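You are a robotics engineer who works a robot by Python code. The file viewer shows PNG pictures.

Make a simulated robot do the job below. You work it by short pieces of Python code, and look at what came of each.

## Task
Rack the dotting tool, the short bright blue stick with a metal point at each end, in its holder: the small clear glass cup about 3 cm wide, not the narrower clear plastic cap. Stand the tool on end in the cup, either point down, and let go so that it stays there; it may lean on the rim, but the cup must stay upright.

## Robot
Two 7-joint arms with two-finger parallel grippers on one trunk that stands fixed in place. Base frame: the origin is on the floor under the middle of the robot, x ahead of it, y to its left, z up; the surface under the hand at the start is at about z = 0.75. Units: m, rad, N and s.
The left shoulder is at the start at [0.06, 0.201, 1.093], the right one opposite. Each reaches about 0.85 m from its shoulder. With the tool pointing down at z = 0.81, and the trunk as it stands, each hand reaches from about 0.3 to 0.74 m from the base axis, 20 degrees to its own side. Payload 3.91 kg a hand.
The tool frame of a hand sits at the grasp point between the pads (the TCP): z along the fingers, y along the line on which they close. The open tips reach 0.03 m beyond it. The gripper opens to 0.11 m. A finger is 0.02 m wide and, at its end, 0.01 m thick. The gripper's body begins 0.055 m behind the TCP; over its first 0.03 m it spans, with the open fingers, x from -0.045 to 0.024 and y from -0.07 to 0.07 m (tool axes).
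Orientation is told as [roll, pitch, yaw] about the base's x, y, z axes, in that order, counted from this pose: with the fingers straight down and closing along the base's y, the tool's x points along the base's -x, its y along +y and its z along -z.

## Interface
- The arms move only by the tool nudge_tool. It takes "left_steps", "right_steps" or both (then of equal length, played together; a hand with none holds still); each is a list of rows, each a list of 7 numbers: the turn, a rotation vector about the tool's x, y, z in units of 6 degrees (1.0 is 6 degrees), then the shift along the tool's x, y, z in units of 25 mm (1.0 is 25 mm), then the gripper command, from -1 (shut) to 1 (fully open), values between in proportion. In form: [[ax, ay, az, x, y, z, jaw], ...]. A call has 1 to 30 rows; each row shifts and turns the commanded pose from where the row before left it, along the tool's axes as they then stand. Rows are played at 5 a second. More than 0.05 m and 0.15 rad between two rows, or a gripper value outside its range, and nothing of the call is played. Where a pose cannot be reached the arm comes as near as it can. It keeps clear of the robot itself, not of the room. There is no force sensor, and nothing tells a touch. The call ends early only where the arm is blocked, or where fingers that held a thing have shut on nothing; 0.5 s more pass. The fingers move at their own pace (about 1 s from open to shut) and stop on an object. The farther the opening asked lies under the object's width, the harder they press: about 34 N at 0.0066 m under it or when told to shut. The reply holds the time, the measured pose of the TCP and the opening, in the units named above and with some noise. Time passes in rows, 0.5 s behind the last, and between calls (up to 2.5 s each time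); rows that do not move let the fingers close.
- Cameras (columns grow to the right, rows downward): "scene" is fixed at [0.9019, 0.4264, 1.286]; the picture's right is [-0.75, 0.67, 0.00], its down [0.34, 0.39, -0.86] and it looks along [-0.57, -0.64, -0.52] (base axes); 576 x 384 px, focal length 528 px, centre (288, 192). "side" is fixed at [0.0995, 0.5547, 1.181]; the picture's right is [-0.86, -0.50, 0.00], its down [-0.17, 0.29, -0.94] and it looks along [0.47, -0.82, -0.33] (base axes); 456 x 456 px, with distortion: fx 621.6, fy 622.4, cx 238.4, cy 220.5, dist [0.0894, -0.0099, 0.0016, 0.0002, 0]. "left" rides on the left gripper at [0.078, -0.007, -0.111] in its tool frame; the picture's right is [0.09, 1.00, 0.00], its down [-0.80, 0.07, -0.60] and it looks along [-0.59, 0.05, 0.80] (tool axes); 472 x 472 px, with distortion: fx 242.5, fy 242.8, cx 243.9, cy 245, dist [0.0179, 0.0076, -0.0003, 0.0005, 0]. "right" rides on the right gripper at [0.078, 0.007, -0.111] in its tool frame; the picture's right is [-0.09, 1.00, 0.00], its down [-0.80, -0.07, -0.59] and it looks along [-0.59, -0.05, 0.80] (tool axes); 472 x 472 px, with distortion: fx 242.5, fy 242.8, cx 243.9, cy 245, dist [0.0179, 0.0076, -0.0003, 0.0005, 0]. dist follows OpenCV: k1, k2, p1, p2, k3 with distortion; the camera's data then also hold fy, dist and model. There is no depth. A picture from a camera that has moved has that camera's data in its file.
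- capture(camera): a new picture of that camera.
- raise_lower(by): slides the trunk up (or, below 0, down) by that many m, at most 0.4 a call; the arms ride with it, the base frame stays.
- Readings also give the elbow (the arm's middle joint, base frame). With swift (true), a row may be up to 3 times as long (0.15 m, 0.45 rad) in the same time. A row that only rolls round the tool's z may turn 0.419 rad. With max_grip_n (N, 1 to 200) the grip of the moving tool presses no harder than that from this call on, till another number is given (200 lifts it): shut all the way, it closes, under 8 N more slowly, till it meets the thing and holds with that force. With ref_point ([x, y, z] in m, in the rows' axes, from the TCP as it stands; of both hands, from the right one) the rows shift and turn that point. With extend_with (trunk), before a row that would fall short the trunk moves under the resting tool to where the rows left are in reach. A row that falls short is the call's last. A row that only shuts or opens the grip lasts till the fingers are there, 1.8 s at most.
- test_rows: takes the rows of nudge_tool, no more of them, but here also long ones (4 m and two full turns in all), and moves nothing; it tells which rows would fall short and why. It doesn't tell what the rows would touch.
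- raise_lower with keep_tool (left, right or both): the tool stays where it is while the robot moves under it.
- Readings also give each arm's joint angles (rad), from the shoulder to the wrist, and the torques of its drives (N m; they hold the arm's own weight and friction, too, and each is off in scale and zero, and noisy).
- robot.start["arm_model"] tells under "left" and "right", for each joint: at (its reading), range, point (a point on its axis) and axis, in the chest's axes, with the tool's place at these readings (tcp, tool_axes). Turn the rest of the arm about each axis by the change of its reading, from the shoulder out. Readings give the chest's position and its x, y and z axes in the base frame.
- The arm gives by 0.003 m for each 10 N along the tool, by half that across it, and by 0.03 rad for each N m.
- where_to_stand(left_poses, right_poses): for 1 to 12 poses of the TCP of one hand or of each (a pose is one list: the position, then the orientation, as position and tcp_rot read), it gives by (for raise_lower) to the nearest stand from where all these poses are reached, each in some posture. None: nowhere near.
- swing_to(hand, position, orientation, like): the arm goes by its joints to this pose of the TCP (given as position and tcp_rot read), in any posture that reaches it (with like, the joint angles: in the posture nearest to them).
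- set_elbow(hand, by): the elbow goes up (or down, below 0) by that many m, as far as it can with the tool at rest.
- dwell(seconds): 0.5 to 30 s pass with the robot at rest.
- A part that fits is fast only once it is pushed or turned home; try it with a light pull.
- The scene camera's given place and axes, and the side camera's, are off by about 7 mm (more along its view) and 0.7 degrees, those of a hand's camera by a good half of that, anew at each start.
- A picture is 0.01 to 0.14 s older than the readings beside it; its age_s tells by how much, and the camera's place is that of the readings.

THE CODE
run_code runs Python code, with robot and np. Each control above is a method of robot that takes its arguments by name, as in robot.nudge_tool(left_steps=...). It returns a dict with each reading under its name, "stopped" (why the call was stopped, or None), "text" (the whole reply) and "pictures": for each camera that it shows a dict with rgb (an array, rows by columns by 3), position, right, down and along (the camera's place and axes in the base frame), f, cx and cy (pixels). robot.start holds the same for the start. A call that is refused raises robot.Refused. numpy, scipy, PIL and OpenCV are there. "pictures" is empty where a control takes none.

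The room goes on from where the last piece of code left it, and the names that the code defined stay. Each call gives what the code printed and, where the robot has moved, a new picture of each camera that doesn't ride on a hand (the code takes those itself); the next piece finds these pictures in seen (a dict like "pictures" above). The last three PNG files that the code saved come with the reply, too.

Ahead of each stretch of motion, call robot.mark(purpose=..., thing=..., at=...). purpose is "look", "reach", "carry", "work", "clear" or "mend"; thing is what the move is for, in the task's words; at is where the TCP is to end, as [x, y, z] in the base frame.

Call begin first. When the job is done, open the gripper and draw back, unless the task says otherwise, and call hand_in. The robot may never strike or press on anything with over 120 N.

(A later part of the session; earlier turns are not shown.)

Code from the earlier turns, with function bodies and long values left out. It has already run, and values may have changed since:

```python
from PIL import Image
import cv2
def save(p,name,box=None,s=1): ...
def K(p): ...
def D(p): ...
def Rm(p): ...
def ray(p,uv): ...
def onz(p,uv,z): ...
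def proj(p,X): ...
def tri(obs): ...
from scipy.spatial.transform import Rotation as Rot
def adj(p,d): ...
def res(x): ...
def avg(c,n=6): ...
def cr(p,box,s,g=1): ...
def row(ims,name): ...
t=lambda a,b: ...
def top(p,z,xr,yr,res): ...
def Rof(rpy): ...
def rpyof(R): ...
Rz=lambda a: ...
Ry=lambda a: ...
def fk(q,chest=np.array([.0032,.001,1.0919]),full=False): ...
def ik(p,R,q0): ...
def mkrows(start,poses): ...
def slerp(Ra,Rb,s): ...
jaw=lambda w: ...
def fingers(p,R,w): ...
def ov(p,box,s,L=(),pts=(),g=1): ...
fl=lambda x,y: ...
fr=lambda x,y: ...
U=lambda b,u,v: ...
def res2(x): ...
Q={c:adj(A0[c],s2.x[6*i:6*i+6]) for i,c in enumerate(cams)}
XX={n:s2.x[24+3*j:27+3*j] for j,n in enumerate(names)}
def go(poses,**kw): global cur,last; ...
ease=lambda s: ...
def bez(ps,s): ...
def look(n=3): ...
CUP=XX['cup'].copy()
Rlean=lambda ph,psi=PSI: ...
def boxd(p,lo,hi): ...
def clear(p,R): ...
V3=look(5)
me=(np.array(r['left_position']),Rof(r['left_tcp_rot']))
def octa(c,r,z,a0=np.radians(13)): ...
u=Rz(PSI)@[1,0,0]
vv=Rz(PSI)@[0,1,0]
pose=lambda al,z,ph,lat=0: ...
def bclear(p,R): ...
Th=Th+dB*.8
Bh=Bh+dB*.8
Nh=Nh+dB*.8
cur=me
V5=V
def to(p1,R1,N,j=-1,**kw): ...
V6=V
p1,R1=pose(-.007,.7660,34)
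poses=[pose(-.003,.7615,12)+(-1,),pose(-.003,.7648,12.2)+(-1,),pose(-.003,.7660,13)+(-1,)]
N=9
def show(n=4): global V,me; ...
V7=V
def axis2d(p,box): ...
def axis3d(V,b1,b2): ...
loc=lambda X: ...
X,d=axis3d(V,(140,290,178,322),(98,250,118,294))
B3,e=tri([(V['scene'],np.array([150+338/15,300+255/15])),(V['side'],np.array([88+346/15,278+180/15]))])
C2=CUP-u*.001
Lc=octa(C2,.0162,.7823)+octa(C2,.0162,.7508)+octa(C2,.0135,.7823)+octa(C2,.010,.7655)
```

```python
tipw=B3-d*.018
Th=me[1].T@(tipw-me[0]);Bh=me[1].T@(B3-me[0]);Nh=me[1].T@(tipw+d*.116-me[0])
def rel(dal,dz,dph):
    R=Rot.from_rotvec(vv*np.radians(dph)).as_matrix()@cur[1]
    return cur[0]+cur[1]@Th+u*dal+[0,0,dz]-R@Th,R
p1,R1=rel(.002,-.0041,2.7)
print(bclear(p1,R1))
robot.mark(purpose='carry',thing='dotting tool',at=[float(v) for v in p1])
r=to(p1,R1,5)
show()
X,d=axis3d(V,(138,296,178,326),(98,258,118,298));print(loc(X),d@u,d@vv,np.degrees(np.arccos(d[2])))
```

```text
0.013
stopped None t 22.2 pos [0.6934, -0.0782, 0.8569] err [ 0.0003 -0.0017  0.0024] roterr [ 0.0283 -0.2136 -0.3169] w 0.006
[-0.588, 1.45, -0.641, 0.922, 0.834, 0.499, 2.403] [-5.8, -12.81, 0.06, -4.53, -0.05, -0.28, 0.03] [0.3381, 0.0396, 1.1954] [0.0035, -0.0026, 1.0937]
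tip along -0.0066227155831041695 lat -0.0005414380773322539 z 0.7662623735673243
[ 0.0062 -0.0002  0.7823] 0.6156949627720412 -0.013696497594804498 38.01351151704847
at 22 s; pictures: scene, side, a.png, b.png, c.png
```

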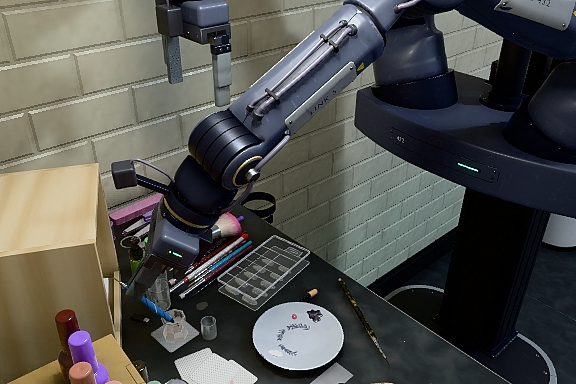

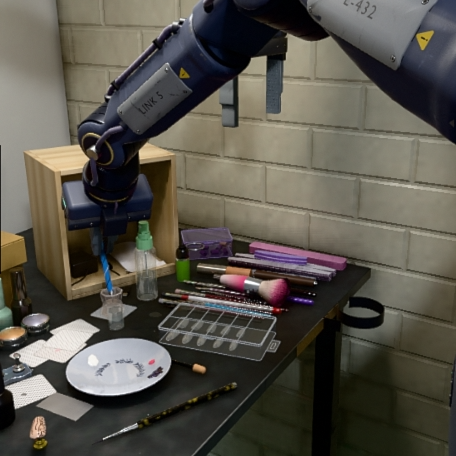

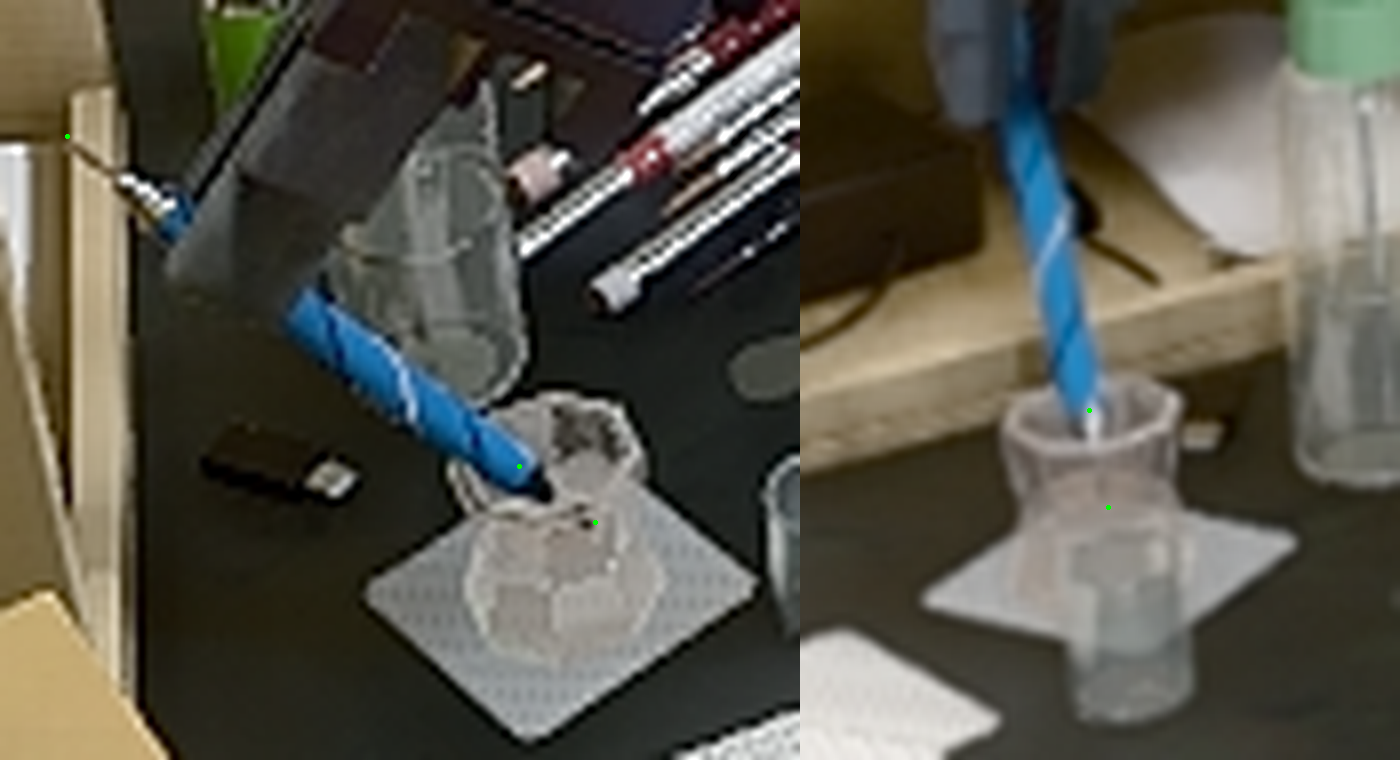

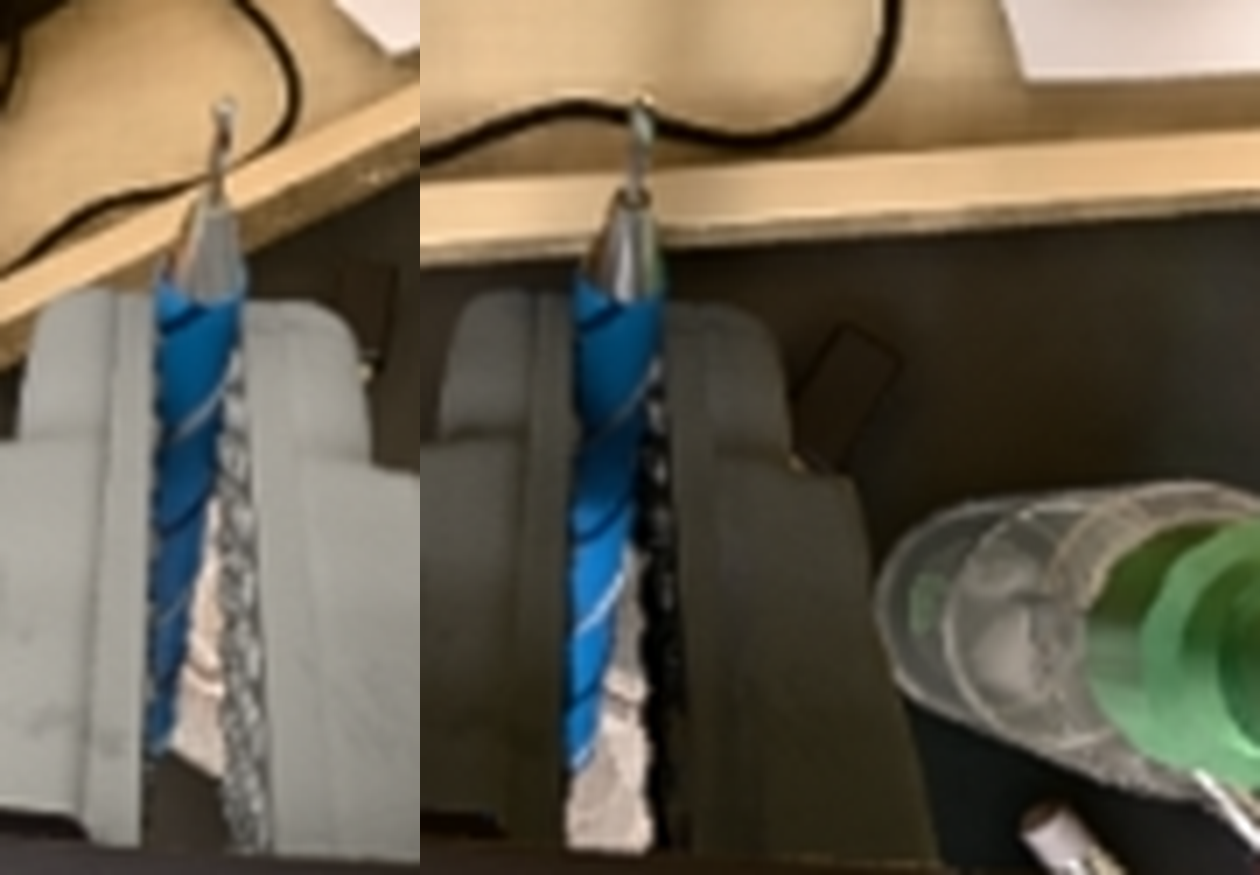

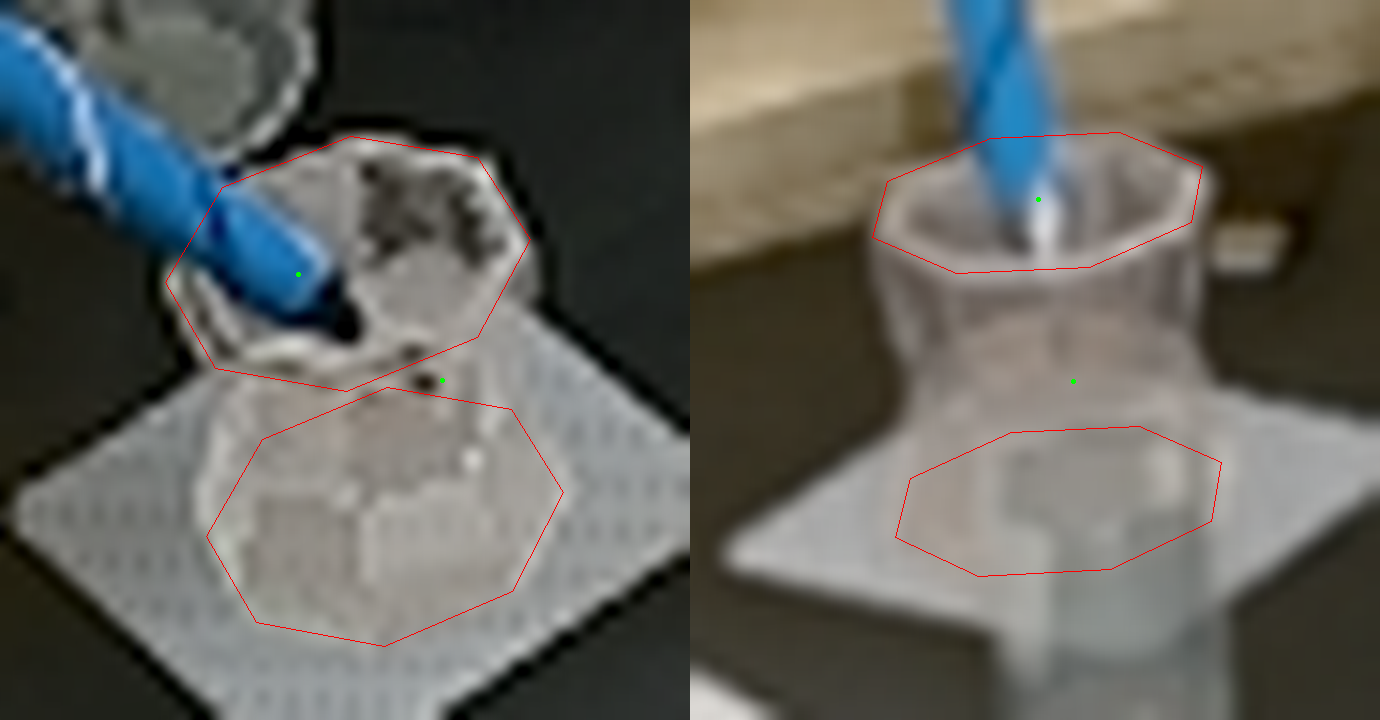

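```python
V8=V
back=cur[0]-cur[1][:,2]*.10+np.array([-.03,.06,.02])
robot.mark(purpose='clear',thing='dotting tool',at=[float(v) for v in back])
r=go([(cur[0],cur[1],jaw(.014)),(cur[0],cur[1],jaw(.026))])
show()
X,d=axis3d(V,(128,290,178,326),(98,262,118,298));print(loc(X),d@u,d@vv,np.degrees(np.arccos(d[2])))
```

```text
stopped None t 23.2 pos [0.6932, -0.0771, 0.8555] err [ 0.0001 -0.0006  0.001 ] roterr [ 0.2043 -0.1254 -0.2542] w 0.0261
[-0.588, 1.45, -0.644, 0.922, 0.833, 0.504, 2.407] [-6.1, -13.25, 0.3, -4.66, 0.03, -0.39, -0.01] [0.3387, 0.0375, 1.1951] [0.0035, -0.0026, 1.0936]
tip along -0.007674283849244743 lat 0.00037419436628773083 z 0.7649647670727876
code18:7: RuntimeWarning: invalid value encountered in divide
  m=np.array([(w*xs).sum(),(w*ys).sum()])/w.sum();Z=np.stack([xs-m[0],ys-m[1]],-1).reshape(-1,2)
[nan nan nan] nan nan nan
at 23 s; pictures: scene, side, a.png, b.png, c.png
```

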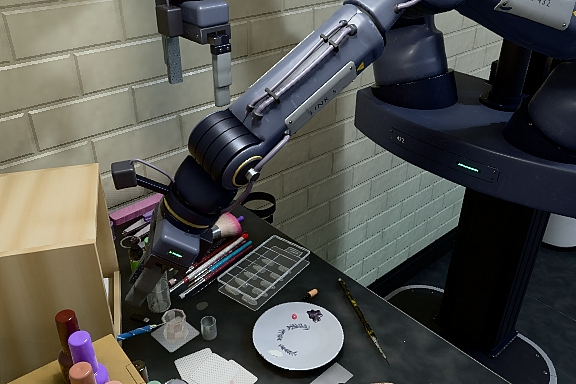

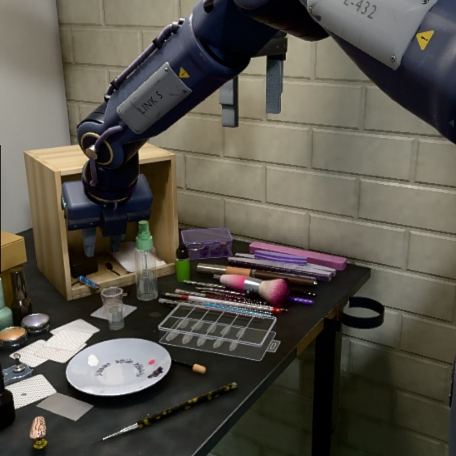

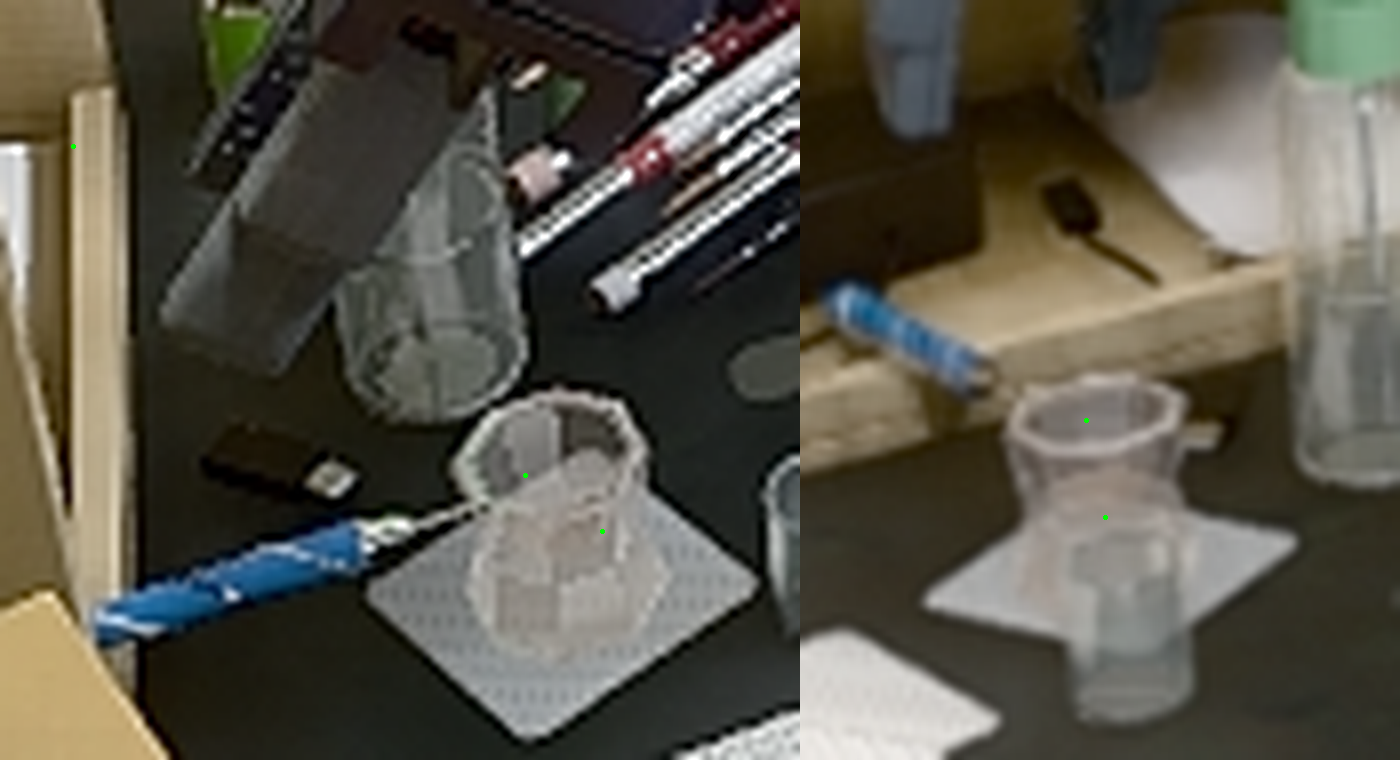

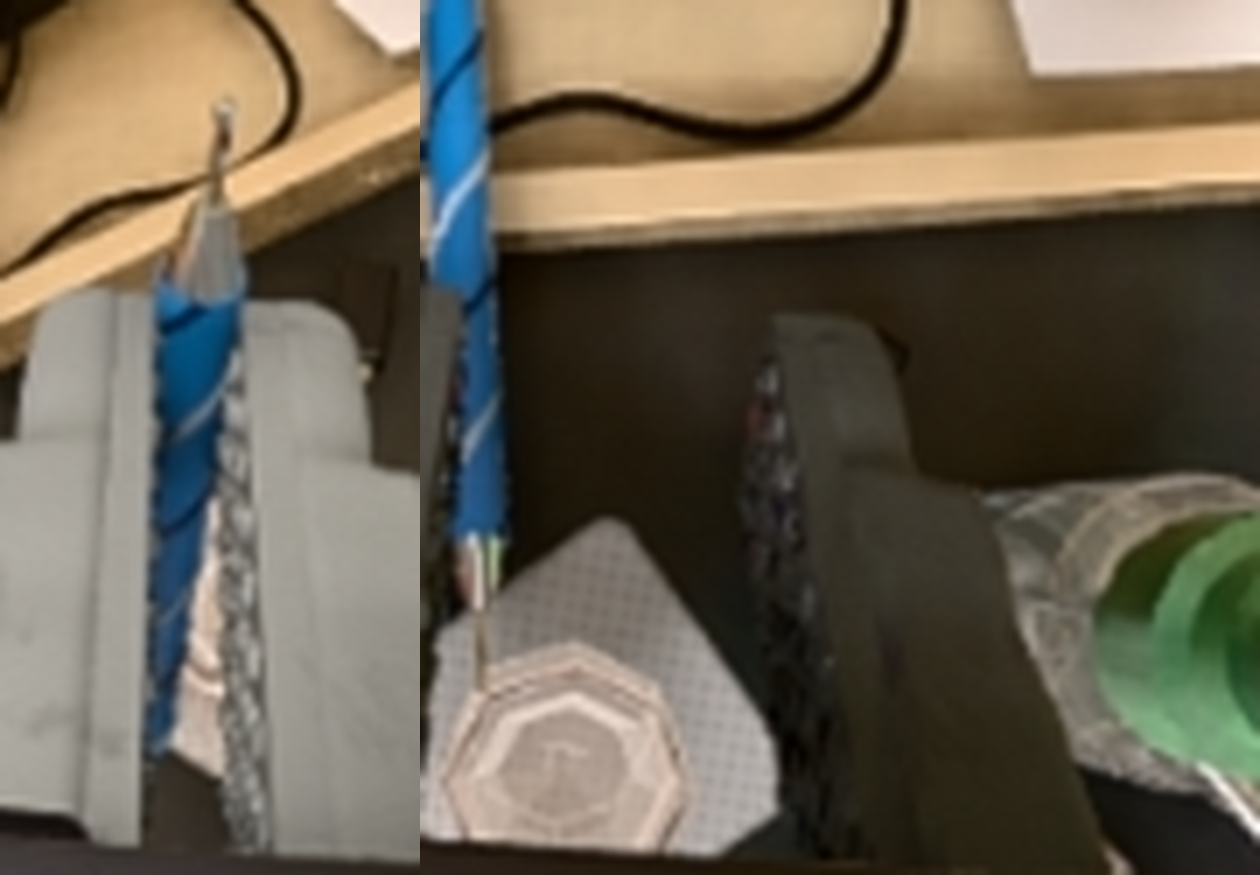

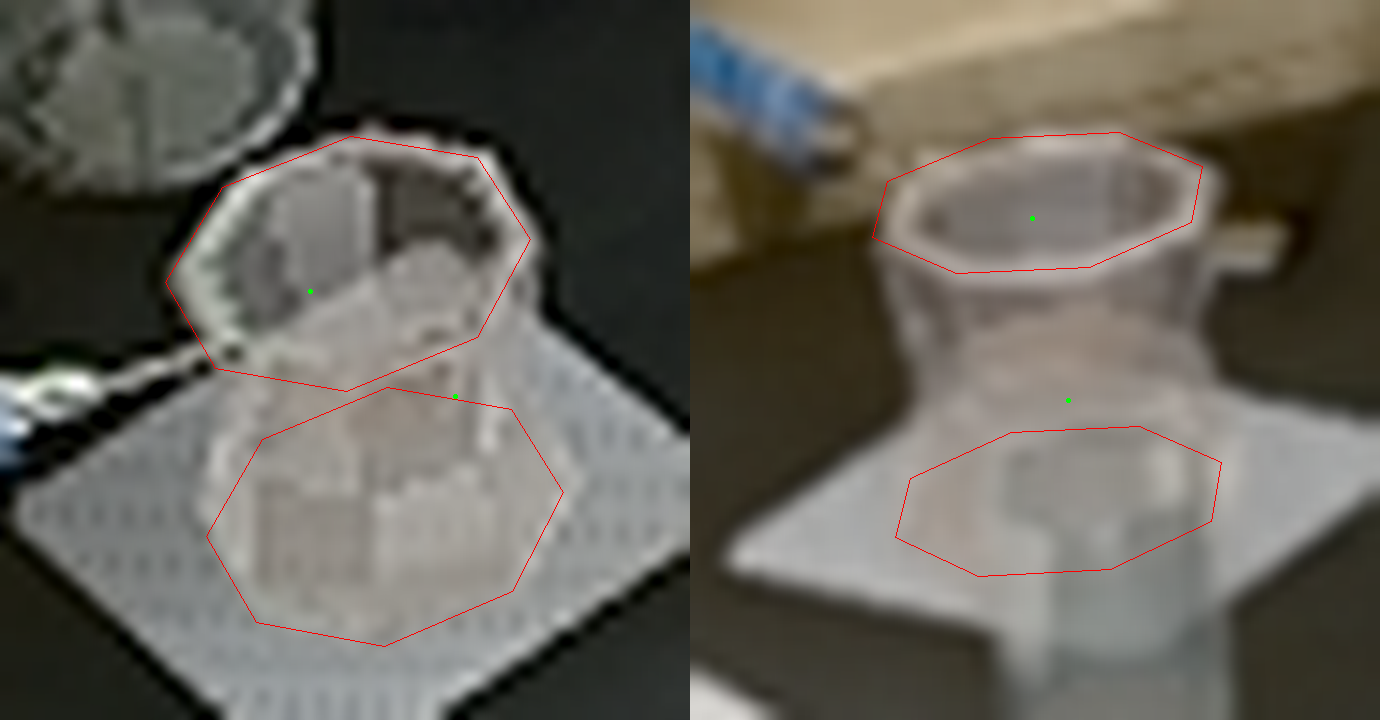

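```python
V9=look(10)
cr(V9['left'],(100,60,380,300),4.5,.8).save('a.png')
C2=CUP-u*.001
Lc=octa(C2,.0162,.7823)+octa(C2,.0135,.7823)+octa(C2,.008,.7645)
row([cr(V9['left'],(218,238,264,282),16,1.8),ov(V9['left'],(218,238,264,282),16,Lc,g=1.8)],'b.png')
row([cr(V9['scene'],(95,280,205,365),7,.7),cr(V9['side'],(55,245,150,330),7,.7)],'c.png')
```

```text
at 23 s; pictures: a.png, b.png, c.png
```

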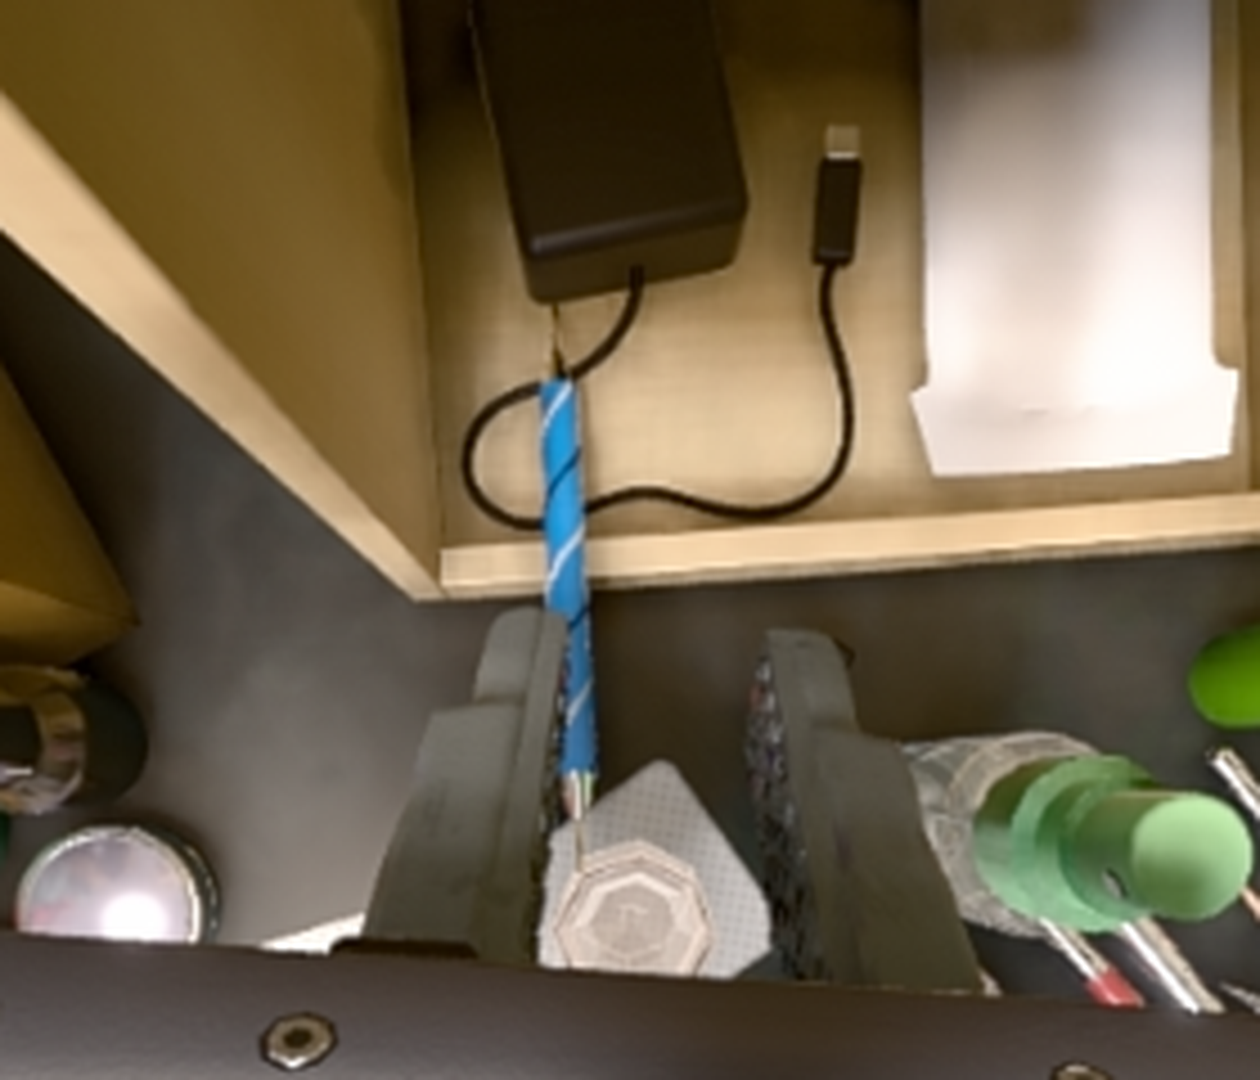

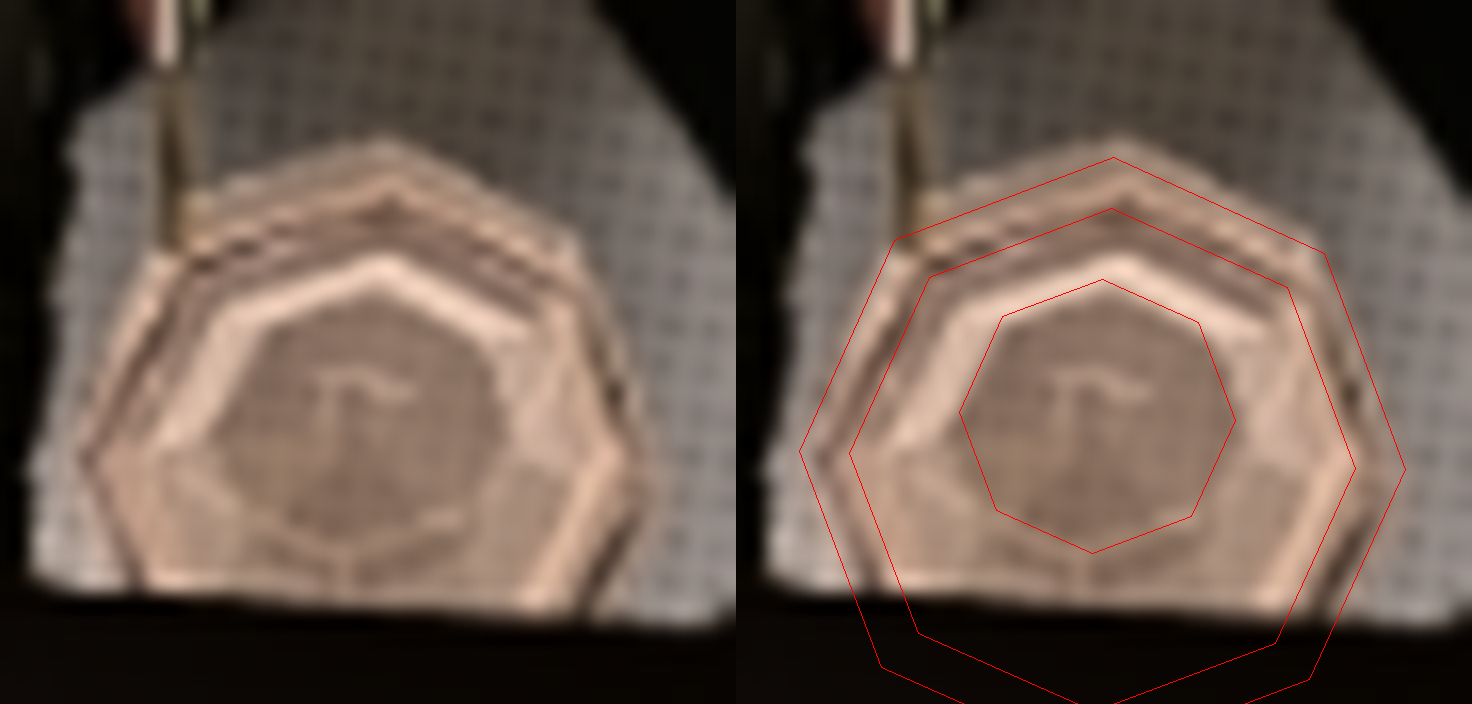

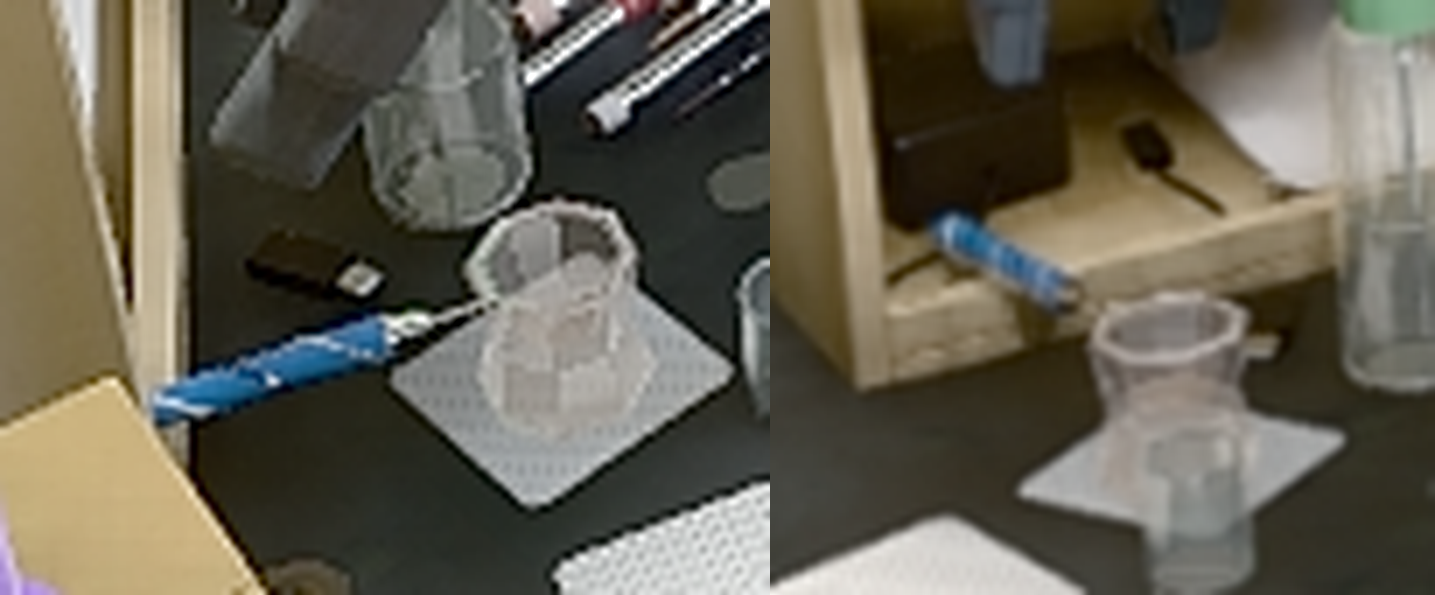

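```python
Lp=lambda x,y:np.array([100+x/4.5,60+y/4.5]);Sp=lambda x,y:np.array([95+x/7,280+y/7]);Dp=lambda x,y:np.array([55+(x-770)/7,245+y/7])
for nm,o in dict(tipN=[('left',Lp(580,866)),('scene',Sp(494,301))],
  blueN=[('left',Lp(578,773)),('scene',Sp(387,333)),('side',Dp(1062,291))],
  blueF=[('left',Lp(558,380)),('side',Dp(953,230))],
  wallb=[('left',Lp(417,600)),('side',Dp(862,391))],
  lip=[('left',Lp(443,586)),('side',Dp(889,318))],
  adapter=[('left',Lp(728,268)),('side',Dp(1070,185))]).items():
    X,e=tri([(V9[c],uv) for c,uv in o]);print(nm,X,e,loc(X));XX[nm]=X
print('cam',loc(V9['left']['position']))
print('bottle top',tri([(V9['left'],Lp(1190,853)),(Q['scene'],np.array((374,598))/2.5),(Q['side'],np.array((358,555))/2.5)]))
def rect(p,c,z,h=.02,res=.00005):
    g=np.arange(h,-h,-res);Aa,Bb=np.meshgrid(g,g,indexing='ij')
    G=np.array([c[0],c[1],z])+Aa[...,None]*u+Bb[...,None]*vv
    uv=(proj(p,G.reshape(-1,3)).reshape(len(g),len(g),2)-.5).astype(np.float32)
    return cv2.remap(p['rgb'].astype(np.float32),uv[...,0],uv[...,1],cv2.INTER_LANCZOS4)
im=rect(V9['left'],CUP,.7823);g=im.mean(2);g=np.clip((g-110)/(235-110),0,1)*255
g=cv2.cvtColor(g.astype(np.uint8),cv2.COLOR_GRAY2RGB)
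c_=(im[...,0]-im[...,2])/im.mean(2);c_=cv2.cvtColor((np.clip(c_/.35,0,1)*255).astype(np.uint8),cv2.COLOR_GRAY2RGB)
for a in(g,c_):
    for k in range(0,800,100):a[k,::5]=(255,0,0);a[::5,k]=(255,0,0)
row([Image.fromarray(g),Image.fromarray(c_)],'a.png')
def boxL(p,R,lo,hi):
    import itertools
    c=[np.array(k) for k in itertools.product(*zip(lo,hi))]
    return [(p+R@a,p+R@b) for a,b in itertools.combinations(c,2) if (a!=b).sum()==1]
def handL(p,R): return boxL(p,R,(-.024,-.06,-.11),(.024,.06,-.055))+boxL(p,R,(-.045,-.017,-.09),(-.024,.017,-.055))+boxL(p,R,(.066,-.027,-.148),(.112,.013,-.1))
row([ov(V9['scene'],(100,140,230,320),5,handL(*me),g=.6),ov(V9['side'],(40,130,180,310),5,handL(*me),g=.6)],'b.png')
st=(np.array(robot.start['left_position']),Rof(robot.start['left_tcp_rot']))
row([ov(Q['scene'],(305,50,475,230),4.5,handL(*st),g=.6),ov(Q['side'],(0,20,160,200),4.5,handL(*st),g=.6)],'c.png')
```

```text
tipN [ 0.6852 -0.059   0.7838] [array([0.2, 0.9]), array([-0.6,  0.2])] [0.01   0.0108 0.7838]
blueN [ 0.702  -0.0675  0.7808] [array([-0.7, -0.8]), array([ 0.4, -0. ]), array([ 0.5, -0.1])] [0.0287 0.0132 0.7808]
blueF [ 0.7702 -0.1036  0.765 ] [array([0.8, 0.3]), array([-0.4, -0. ])] [0.1054 0.0215 0.765 ]
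wallb [ 0.7507 -0.0556  0.7509] [array([-0., -0.]), array([0.1, 0. ])] [0.0624 0.0503 0.7509]
lip [ 0.7475 -0.0624  0.7659] [array([-0.4, -0.2]), array([0.3, 0. ])] [0.0635 0.0428 0.7659]
adapter [ 0.7746 -0.1457  0.7586] [array([0.5, 0.2]), array([-0.3,  0. ])] [ 0.1326 -0.011   0.7586]
cam [0.0284 0.0058 0.9882]
bottle top (array([ 0.658 , -0.1246,  0.8705]), [array([ 2.5, -0.1]), array([0.3, 0.4]), array([-0.4,  0. ])])
at 23 s; pictures: a.png, b.png, c.png
```

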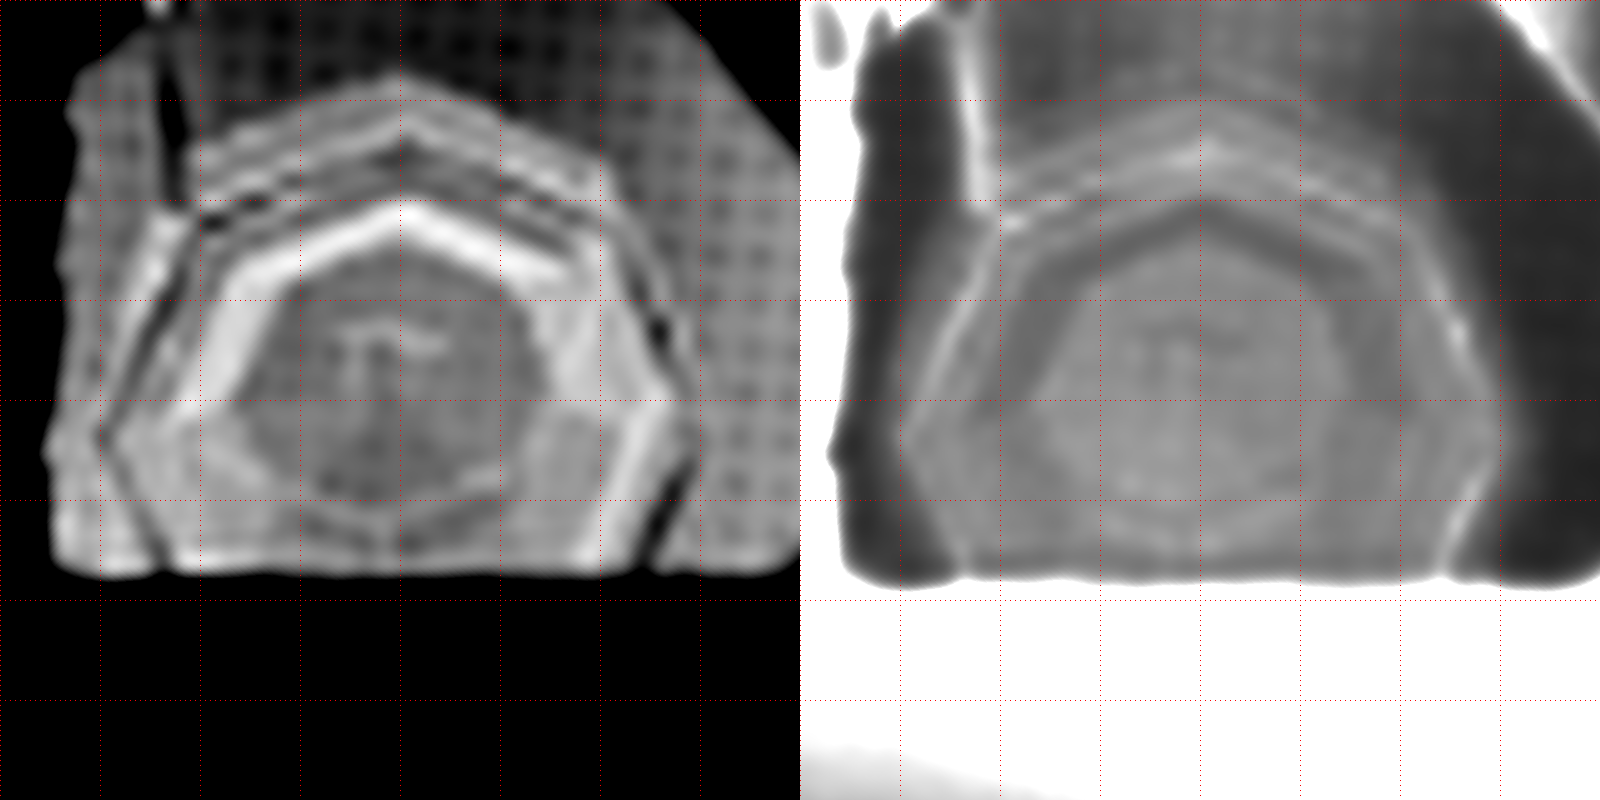

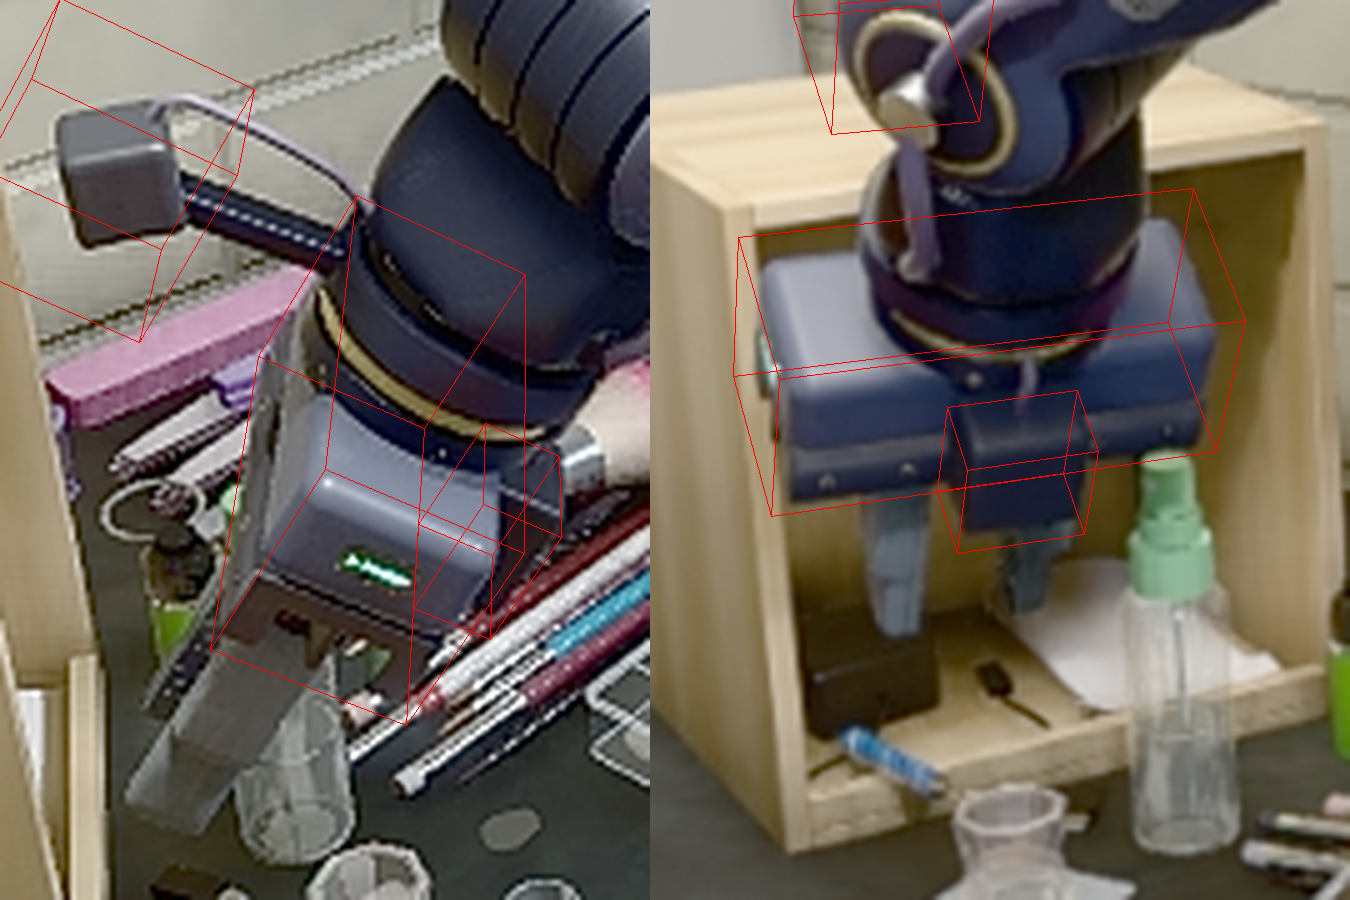

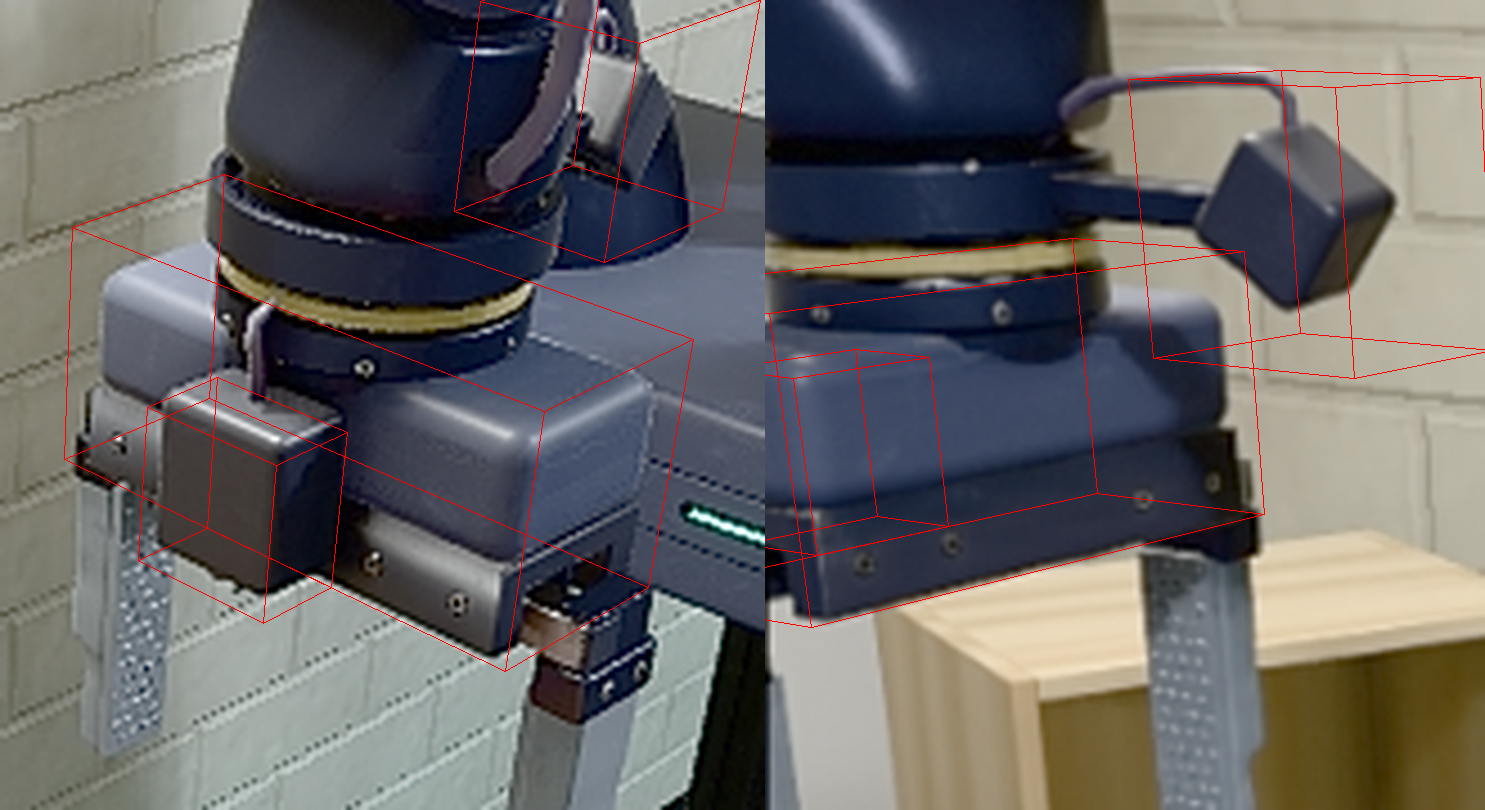

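```python
W2=lambda al,lat,z:np.array([CUP[0],CUP[1],z])+u*al+vv*lat
e_=XX['blueF']-XX['blueN'];print(np.linalg.norm(e_));e_/=np.linalg.norm(e_)
G=XX['blueN']+e_*.013
def grasp_R(e,A,roll):
    n=np.array([0,0,1.])-e*e[2];n/=np.linalg.norm(n);l=np.cross(n,e)
    n=n*np.cos(np.radians(roll))+l*np.sin(np.radians(roll));A=np.radians(A)
    z=np.cos(A)*e-np.sin(A)*n;x=np.sin(A)*e+np.cos(A)*n
    return np.array([x,np.cross(z,x),z]).T
def line(a,b,r=0,st=.004):
    a=np.array(a);b=np.array(b);return [np.r_[a+(b-a)*k,r] for k in np.linspace(0,1,int(np.linalg.norm(b-a)/st)+2)]
def ring(c,r,z):return [np.r_[c[0]+r*np.cos(k),c[1]+r*np.sin(k),z,0] for k in np.linspace(0,6.28,16)]
bA=np.array([.751,-.056]);bB=np.array([.670,-.228]);bn=np.array([.905,-.426])
OB=dict(bottle=sum([ring((.658,-.125),r_,z) for z,r_ in[(.872,.007),(.859,.009),(.85,.013),(.84,.013),(.83,.016),(.815,.016),(.8,.016),(.78,.016)]],[]),
 box=line([*bA,.75],[*bA,.95])+line([*bA,.95],[*bB,.95])+line([*bA,.942],[*bB,.942])+line([*bA,.767],[*bB,.767])+line([*bA,.95],[*(bA+bn*.15),.95])+line([.7475,-.0635,.75],[.7475,-.0635,.95]),
 cup=ring(CUP,.016,.7823)+ring(CUP,.016,.752),cap=ring((.636,-.031),.011,.777),
 polish=line((.765,.01,.82),(.765,.2,.82),.014)+line((.63,.185,.80),(.63,.185,.81),.018),
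 rhand=line((.517,-.138,1.03),(.517,-.138,1.11),.012)+line((.517,-.16,1.12),(.517,-.16,1.16),.03)+line((.517,-.198,1.16),(.517,-.198,1.27),.055))
OB={k:np.array(v) for k,v in OB.items()}
def clr(p,R,w=.026,tool=None):
    bx=[((-.024,-.057,-.105),(.024,.057,-.055)),((-.045,-.017,-.09),(-.024,.017,-.055)),((.066,-.022,-.142),(.106,.008,-.103)),((-.038,-.038,-.24),(.038,.038,-.1)),
        ((-.0105,-w/2-.01,.008),(.0105,w/2+.01,.03)),((-.012,-w/2-.016,-.055),(.012,w/2+.016,.008))]
    out={}
    for k,S in OB.items():
        c=(S[:,:3]-p)@R
        dd=min((np.linalg.norm(np.maximum(0,np.maximum(np.array(lo)-c,c-np.array(hi))),axis=1)-S[:,3]).min() for lo,hi in bx)
        if tool is not None:
            a,b=tool;t_=np.clip((c-a)@(b-a)/((b-a)@(b-a)),0,1);dd=min(dd,(np.linalg.norm(c-a-t_[:,None]*(b-a),axis=1)-S[:,3]-.0045).min())
        out[k]=int(dd*1000)
    return out
Gh=np.array([0,.0008,.018])
print('now',clr(*me))
for A_,ro in[(38.5,10),(38.5,15),(40,18),(42,20)]:
    R=grasp_R(e_,A_,ro);print(A_,ro,clr(G-R@Gh,R))
Rg2=grasp_R(e_,39,17);pg2=G-Rg2@Gh
nup=Rg2@[np.cos(np.radians(39)),0,-np.sin(np.radians(39))]
pre2=pg2+nup*.024
cur=me;N=8
path=[(bez([cur[0],pre2+[0,0,.022],pre2],ease(i/N)),slerp(cur[1],Rg2,ease(i/N)),jaw(.026)) for i in range(1,N+1)]
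q=np.array(last['left_joint angles'])
for p,R,j in path+[(pg2,Rg2,0)]:
    q,e=ik(p,R,q);print(clr(p,R),np.round(q,2))
print(robot.test_rows(left_steps=mkrows(cur,path+[(pg2,Rg2,0)]))['text'])
```

```text
0.07881090388426701
now {'bottle': 17, 'box': 22, 'cup': 46, 'cap': 84, 'polish': 73, 'rhand': 98}
38.5 10 {'bottle': 14, 'box': 10, 'cup': 7, 'cap': 26, 'polish': 37, 'rhand': 135}
38.5 15 {'bottle': 20, 'box': 11, 'cup': 7, 'cap': 24, 'polish': 33, 'rhand': 151}
40 18 {'bottle': 23, 'box': 11, 'cup': 8, 'cap': 26, 'polish': 30, 'rhand': 159}
42 20 {'bottle': 25, 'box': 11, 'cup': 9, 'cap': 28, 'polish': 27, 'rhand': 165}
{'bottle': 19, 'box': 20, 'cup': 45, 'cap': 84, 'polish': 71, 'rhand': 102} [-0.58  1.46 -0.64  0.9   0.84  0.51  2.42]
{'bottle': 22, 'box': 15, 'cup': 42, 'cap': 83, 'polish': 65, 'rhand': 110} [-0.55  1.47 -0.62  0.89  0.86  0.5   2.41]
{'bottle': 26, 'box': 10, 'cup': 38, 'cap': 80, 'polish': 58, 'rhand': 121} [-0.51  1.47 -0.58  0.88  0.89  0.49  2.39]
{'bottle': 29, 'box': 8, 'cup': 35, 'cap': 74, 'polish': 51, 'rhand': 132} [-0.47  1.48 -0.54  0.86  0.92  0.47  2.37]
{'bottle': 30, 'box': 7, 'cup': 33, 'cap': 65, 'polish': 46, 'rhand': 142} [-0.43  1.49 -0.49  0.86  0.96  0.45  2.35]
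{'bottle': 32, 'box': 6, 'cup': 31, 'cap': 57, 'polish': 42, 'rhand': 150} [-0.4   1.49 -0.44  0.85  0.99  0.43  2.32]
{'bottle': 32, 'box': 6, 'cup': 28, 'cap': 51, 'polish': 37, 'rhand': 155} [-0.37  1.5  -0.41  0.85  1.01  0.42  2.3 ]
{'bottle': 32, 'box': 6, 'cup': 26, 'cap': 48, 'polish': 36, 'rhand': 156} [-0.36  1.5  -0.39  0.85  1.02  0.41  2.29]
{'bottle': 22, 'box': 11, 'cup': 7, 'cap': 24, 'polish': 32, 'rhand': 156} [-0.35  1.53 -0.35  0.86  1.04  0.36  2.24]
every row is in reach
at 23 s; pictures: scene, side
```

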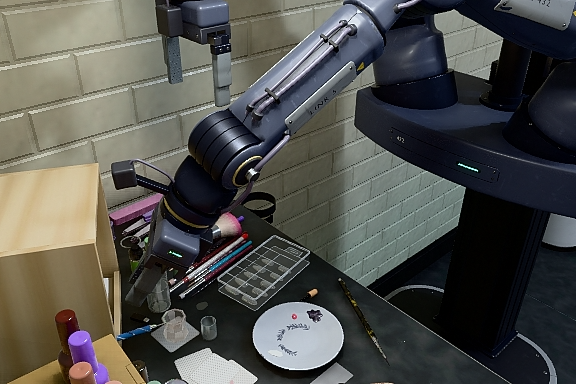

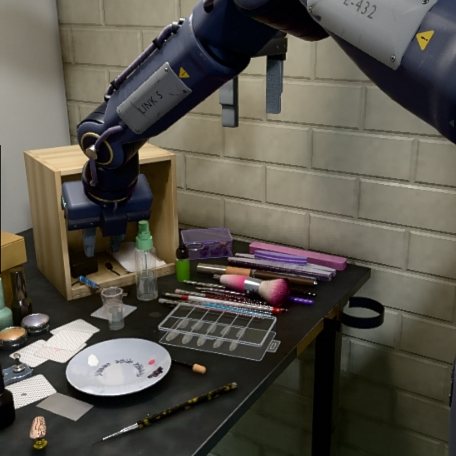

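```python
AA=39
Rg2=grasp_R(e_,AA,13);pg2=G-Rg2@Gh
pre2=pg2-Rg2[:,2]*.026+[0,0,.010]
cur=me;N=8
path=[(bez([cur[0],pre2+[0,0,.015],pre2],ease(i/N)),slerp(cur[1],Rg2,ease(i/N)),jaw(.026)) for i in range(1,N+1)]
cl=[clr(p,R) for p,R,j in path+[(pg2,Rg2,0)]]
print({k:[c[k] for c in cl] for k in cl[0]})
assert min(min(c['box'],c['bottle']) for c in cl)>=9
robot.mark(purpose='mend',thing='dotting tool',at=[float(v) for v in pg2])
r=go(path)
V=look(4);me=(np.array(last['left_position']),Rof(last['left_tcp_rot']));V10=V;me10=me
pts=[XX['tipN'],XX['blueN'],XX['blueF'],G]
ov(V['left'],(160,120,340,300),6,fingers(*me,.026),pts,.8).save('a.png')
row([ov(V['scene'],(95,270,205,365),7,fingers(*me,.026),pts,.7),ov(V['side'],(55,235,150,330),7,fingers(*me,.026),pts,.7)],'b.png')
```

```text
{'bottle': [19, 21, 24, 27, 30, 31, 31, 31, 18], 'box': [21, 21, 22, 23, 25, 27, 27, 27, 11], 'cup': [44, 39, 33, 27, 22, 18, 16, 15, 7], 'cap': [82, 78, 72, 66, 60, 57, 54, 53, 26], 'polish': [72, 68, 62, 56, 53, 51, 51, 51, 34], 'rhand': [101, 107, 115, 124, 131, 137, 141, 142, 144]}
stopped None t 25.2 pos [0.6919, -0.0537, 0.822] err [0.0002 0.0004 0.0007] roterr [-0.1499  0.0571 -0.1545] w 0.0261
[-0.387, 1.398, -0.344, 1.037, 1.061, 0.302, 2.14] [-7.32, -12.47, 2.16, -4.85, 0.03, -0.17, 0.03] [0.3662, 0.1028, 1.19] [0.0028, -0.0014, 1.0921]
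at 25 s; pictures: scene, side, a.png, b.png
```

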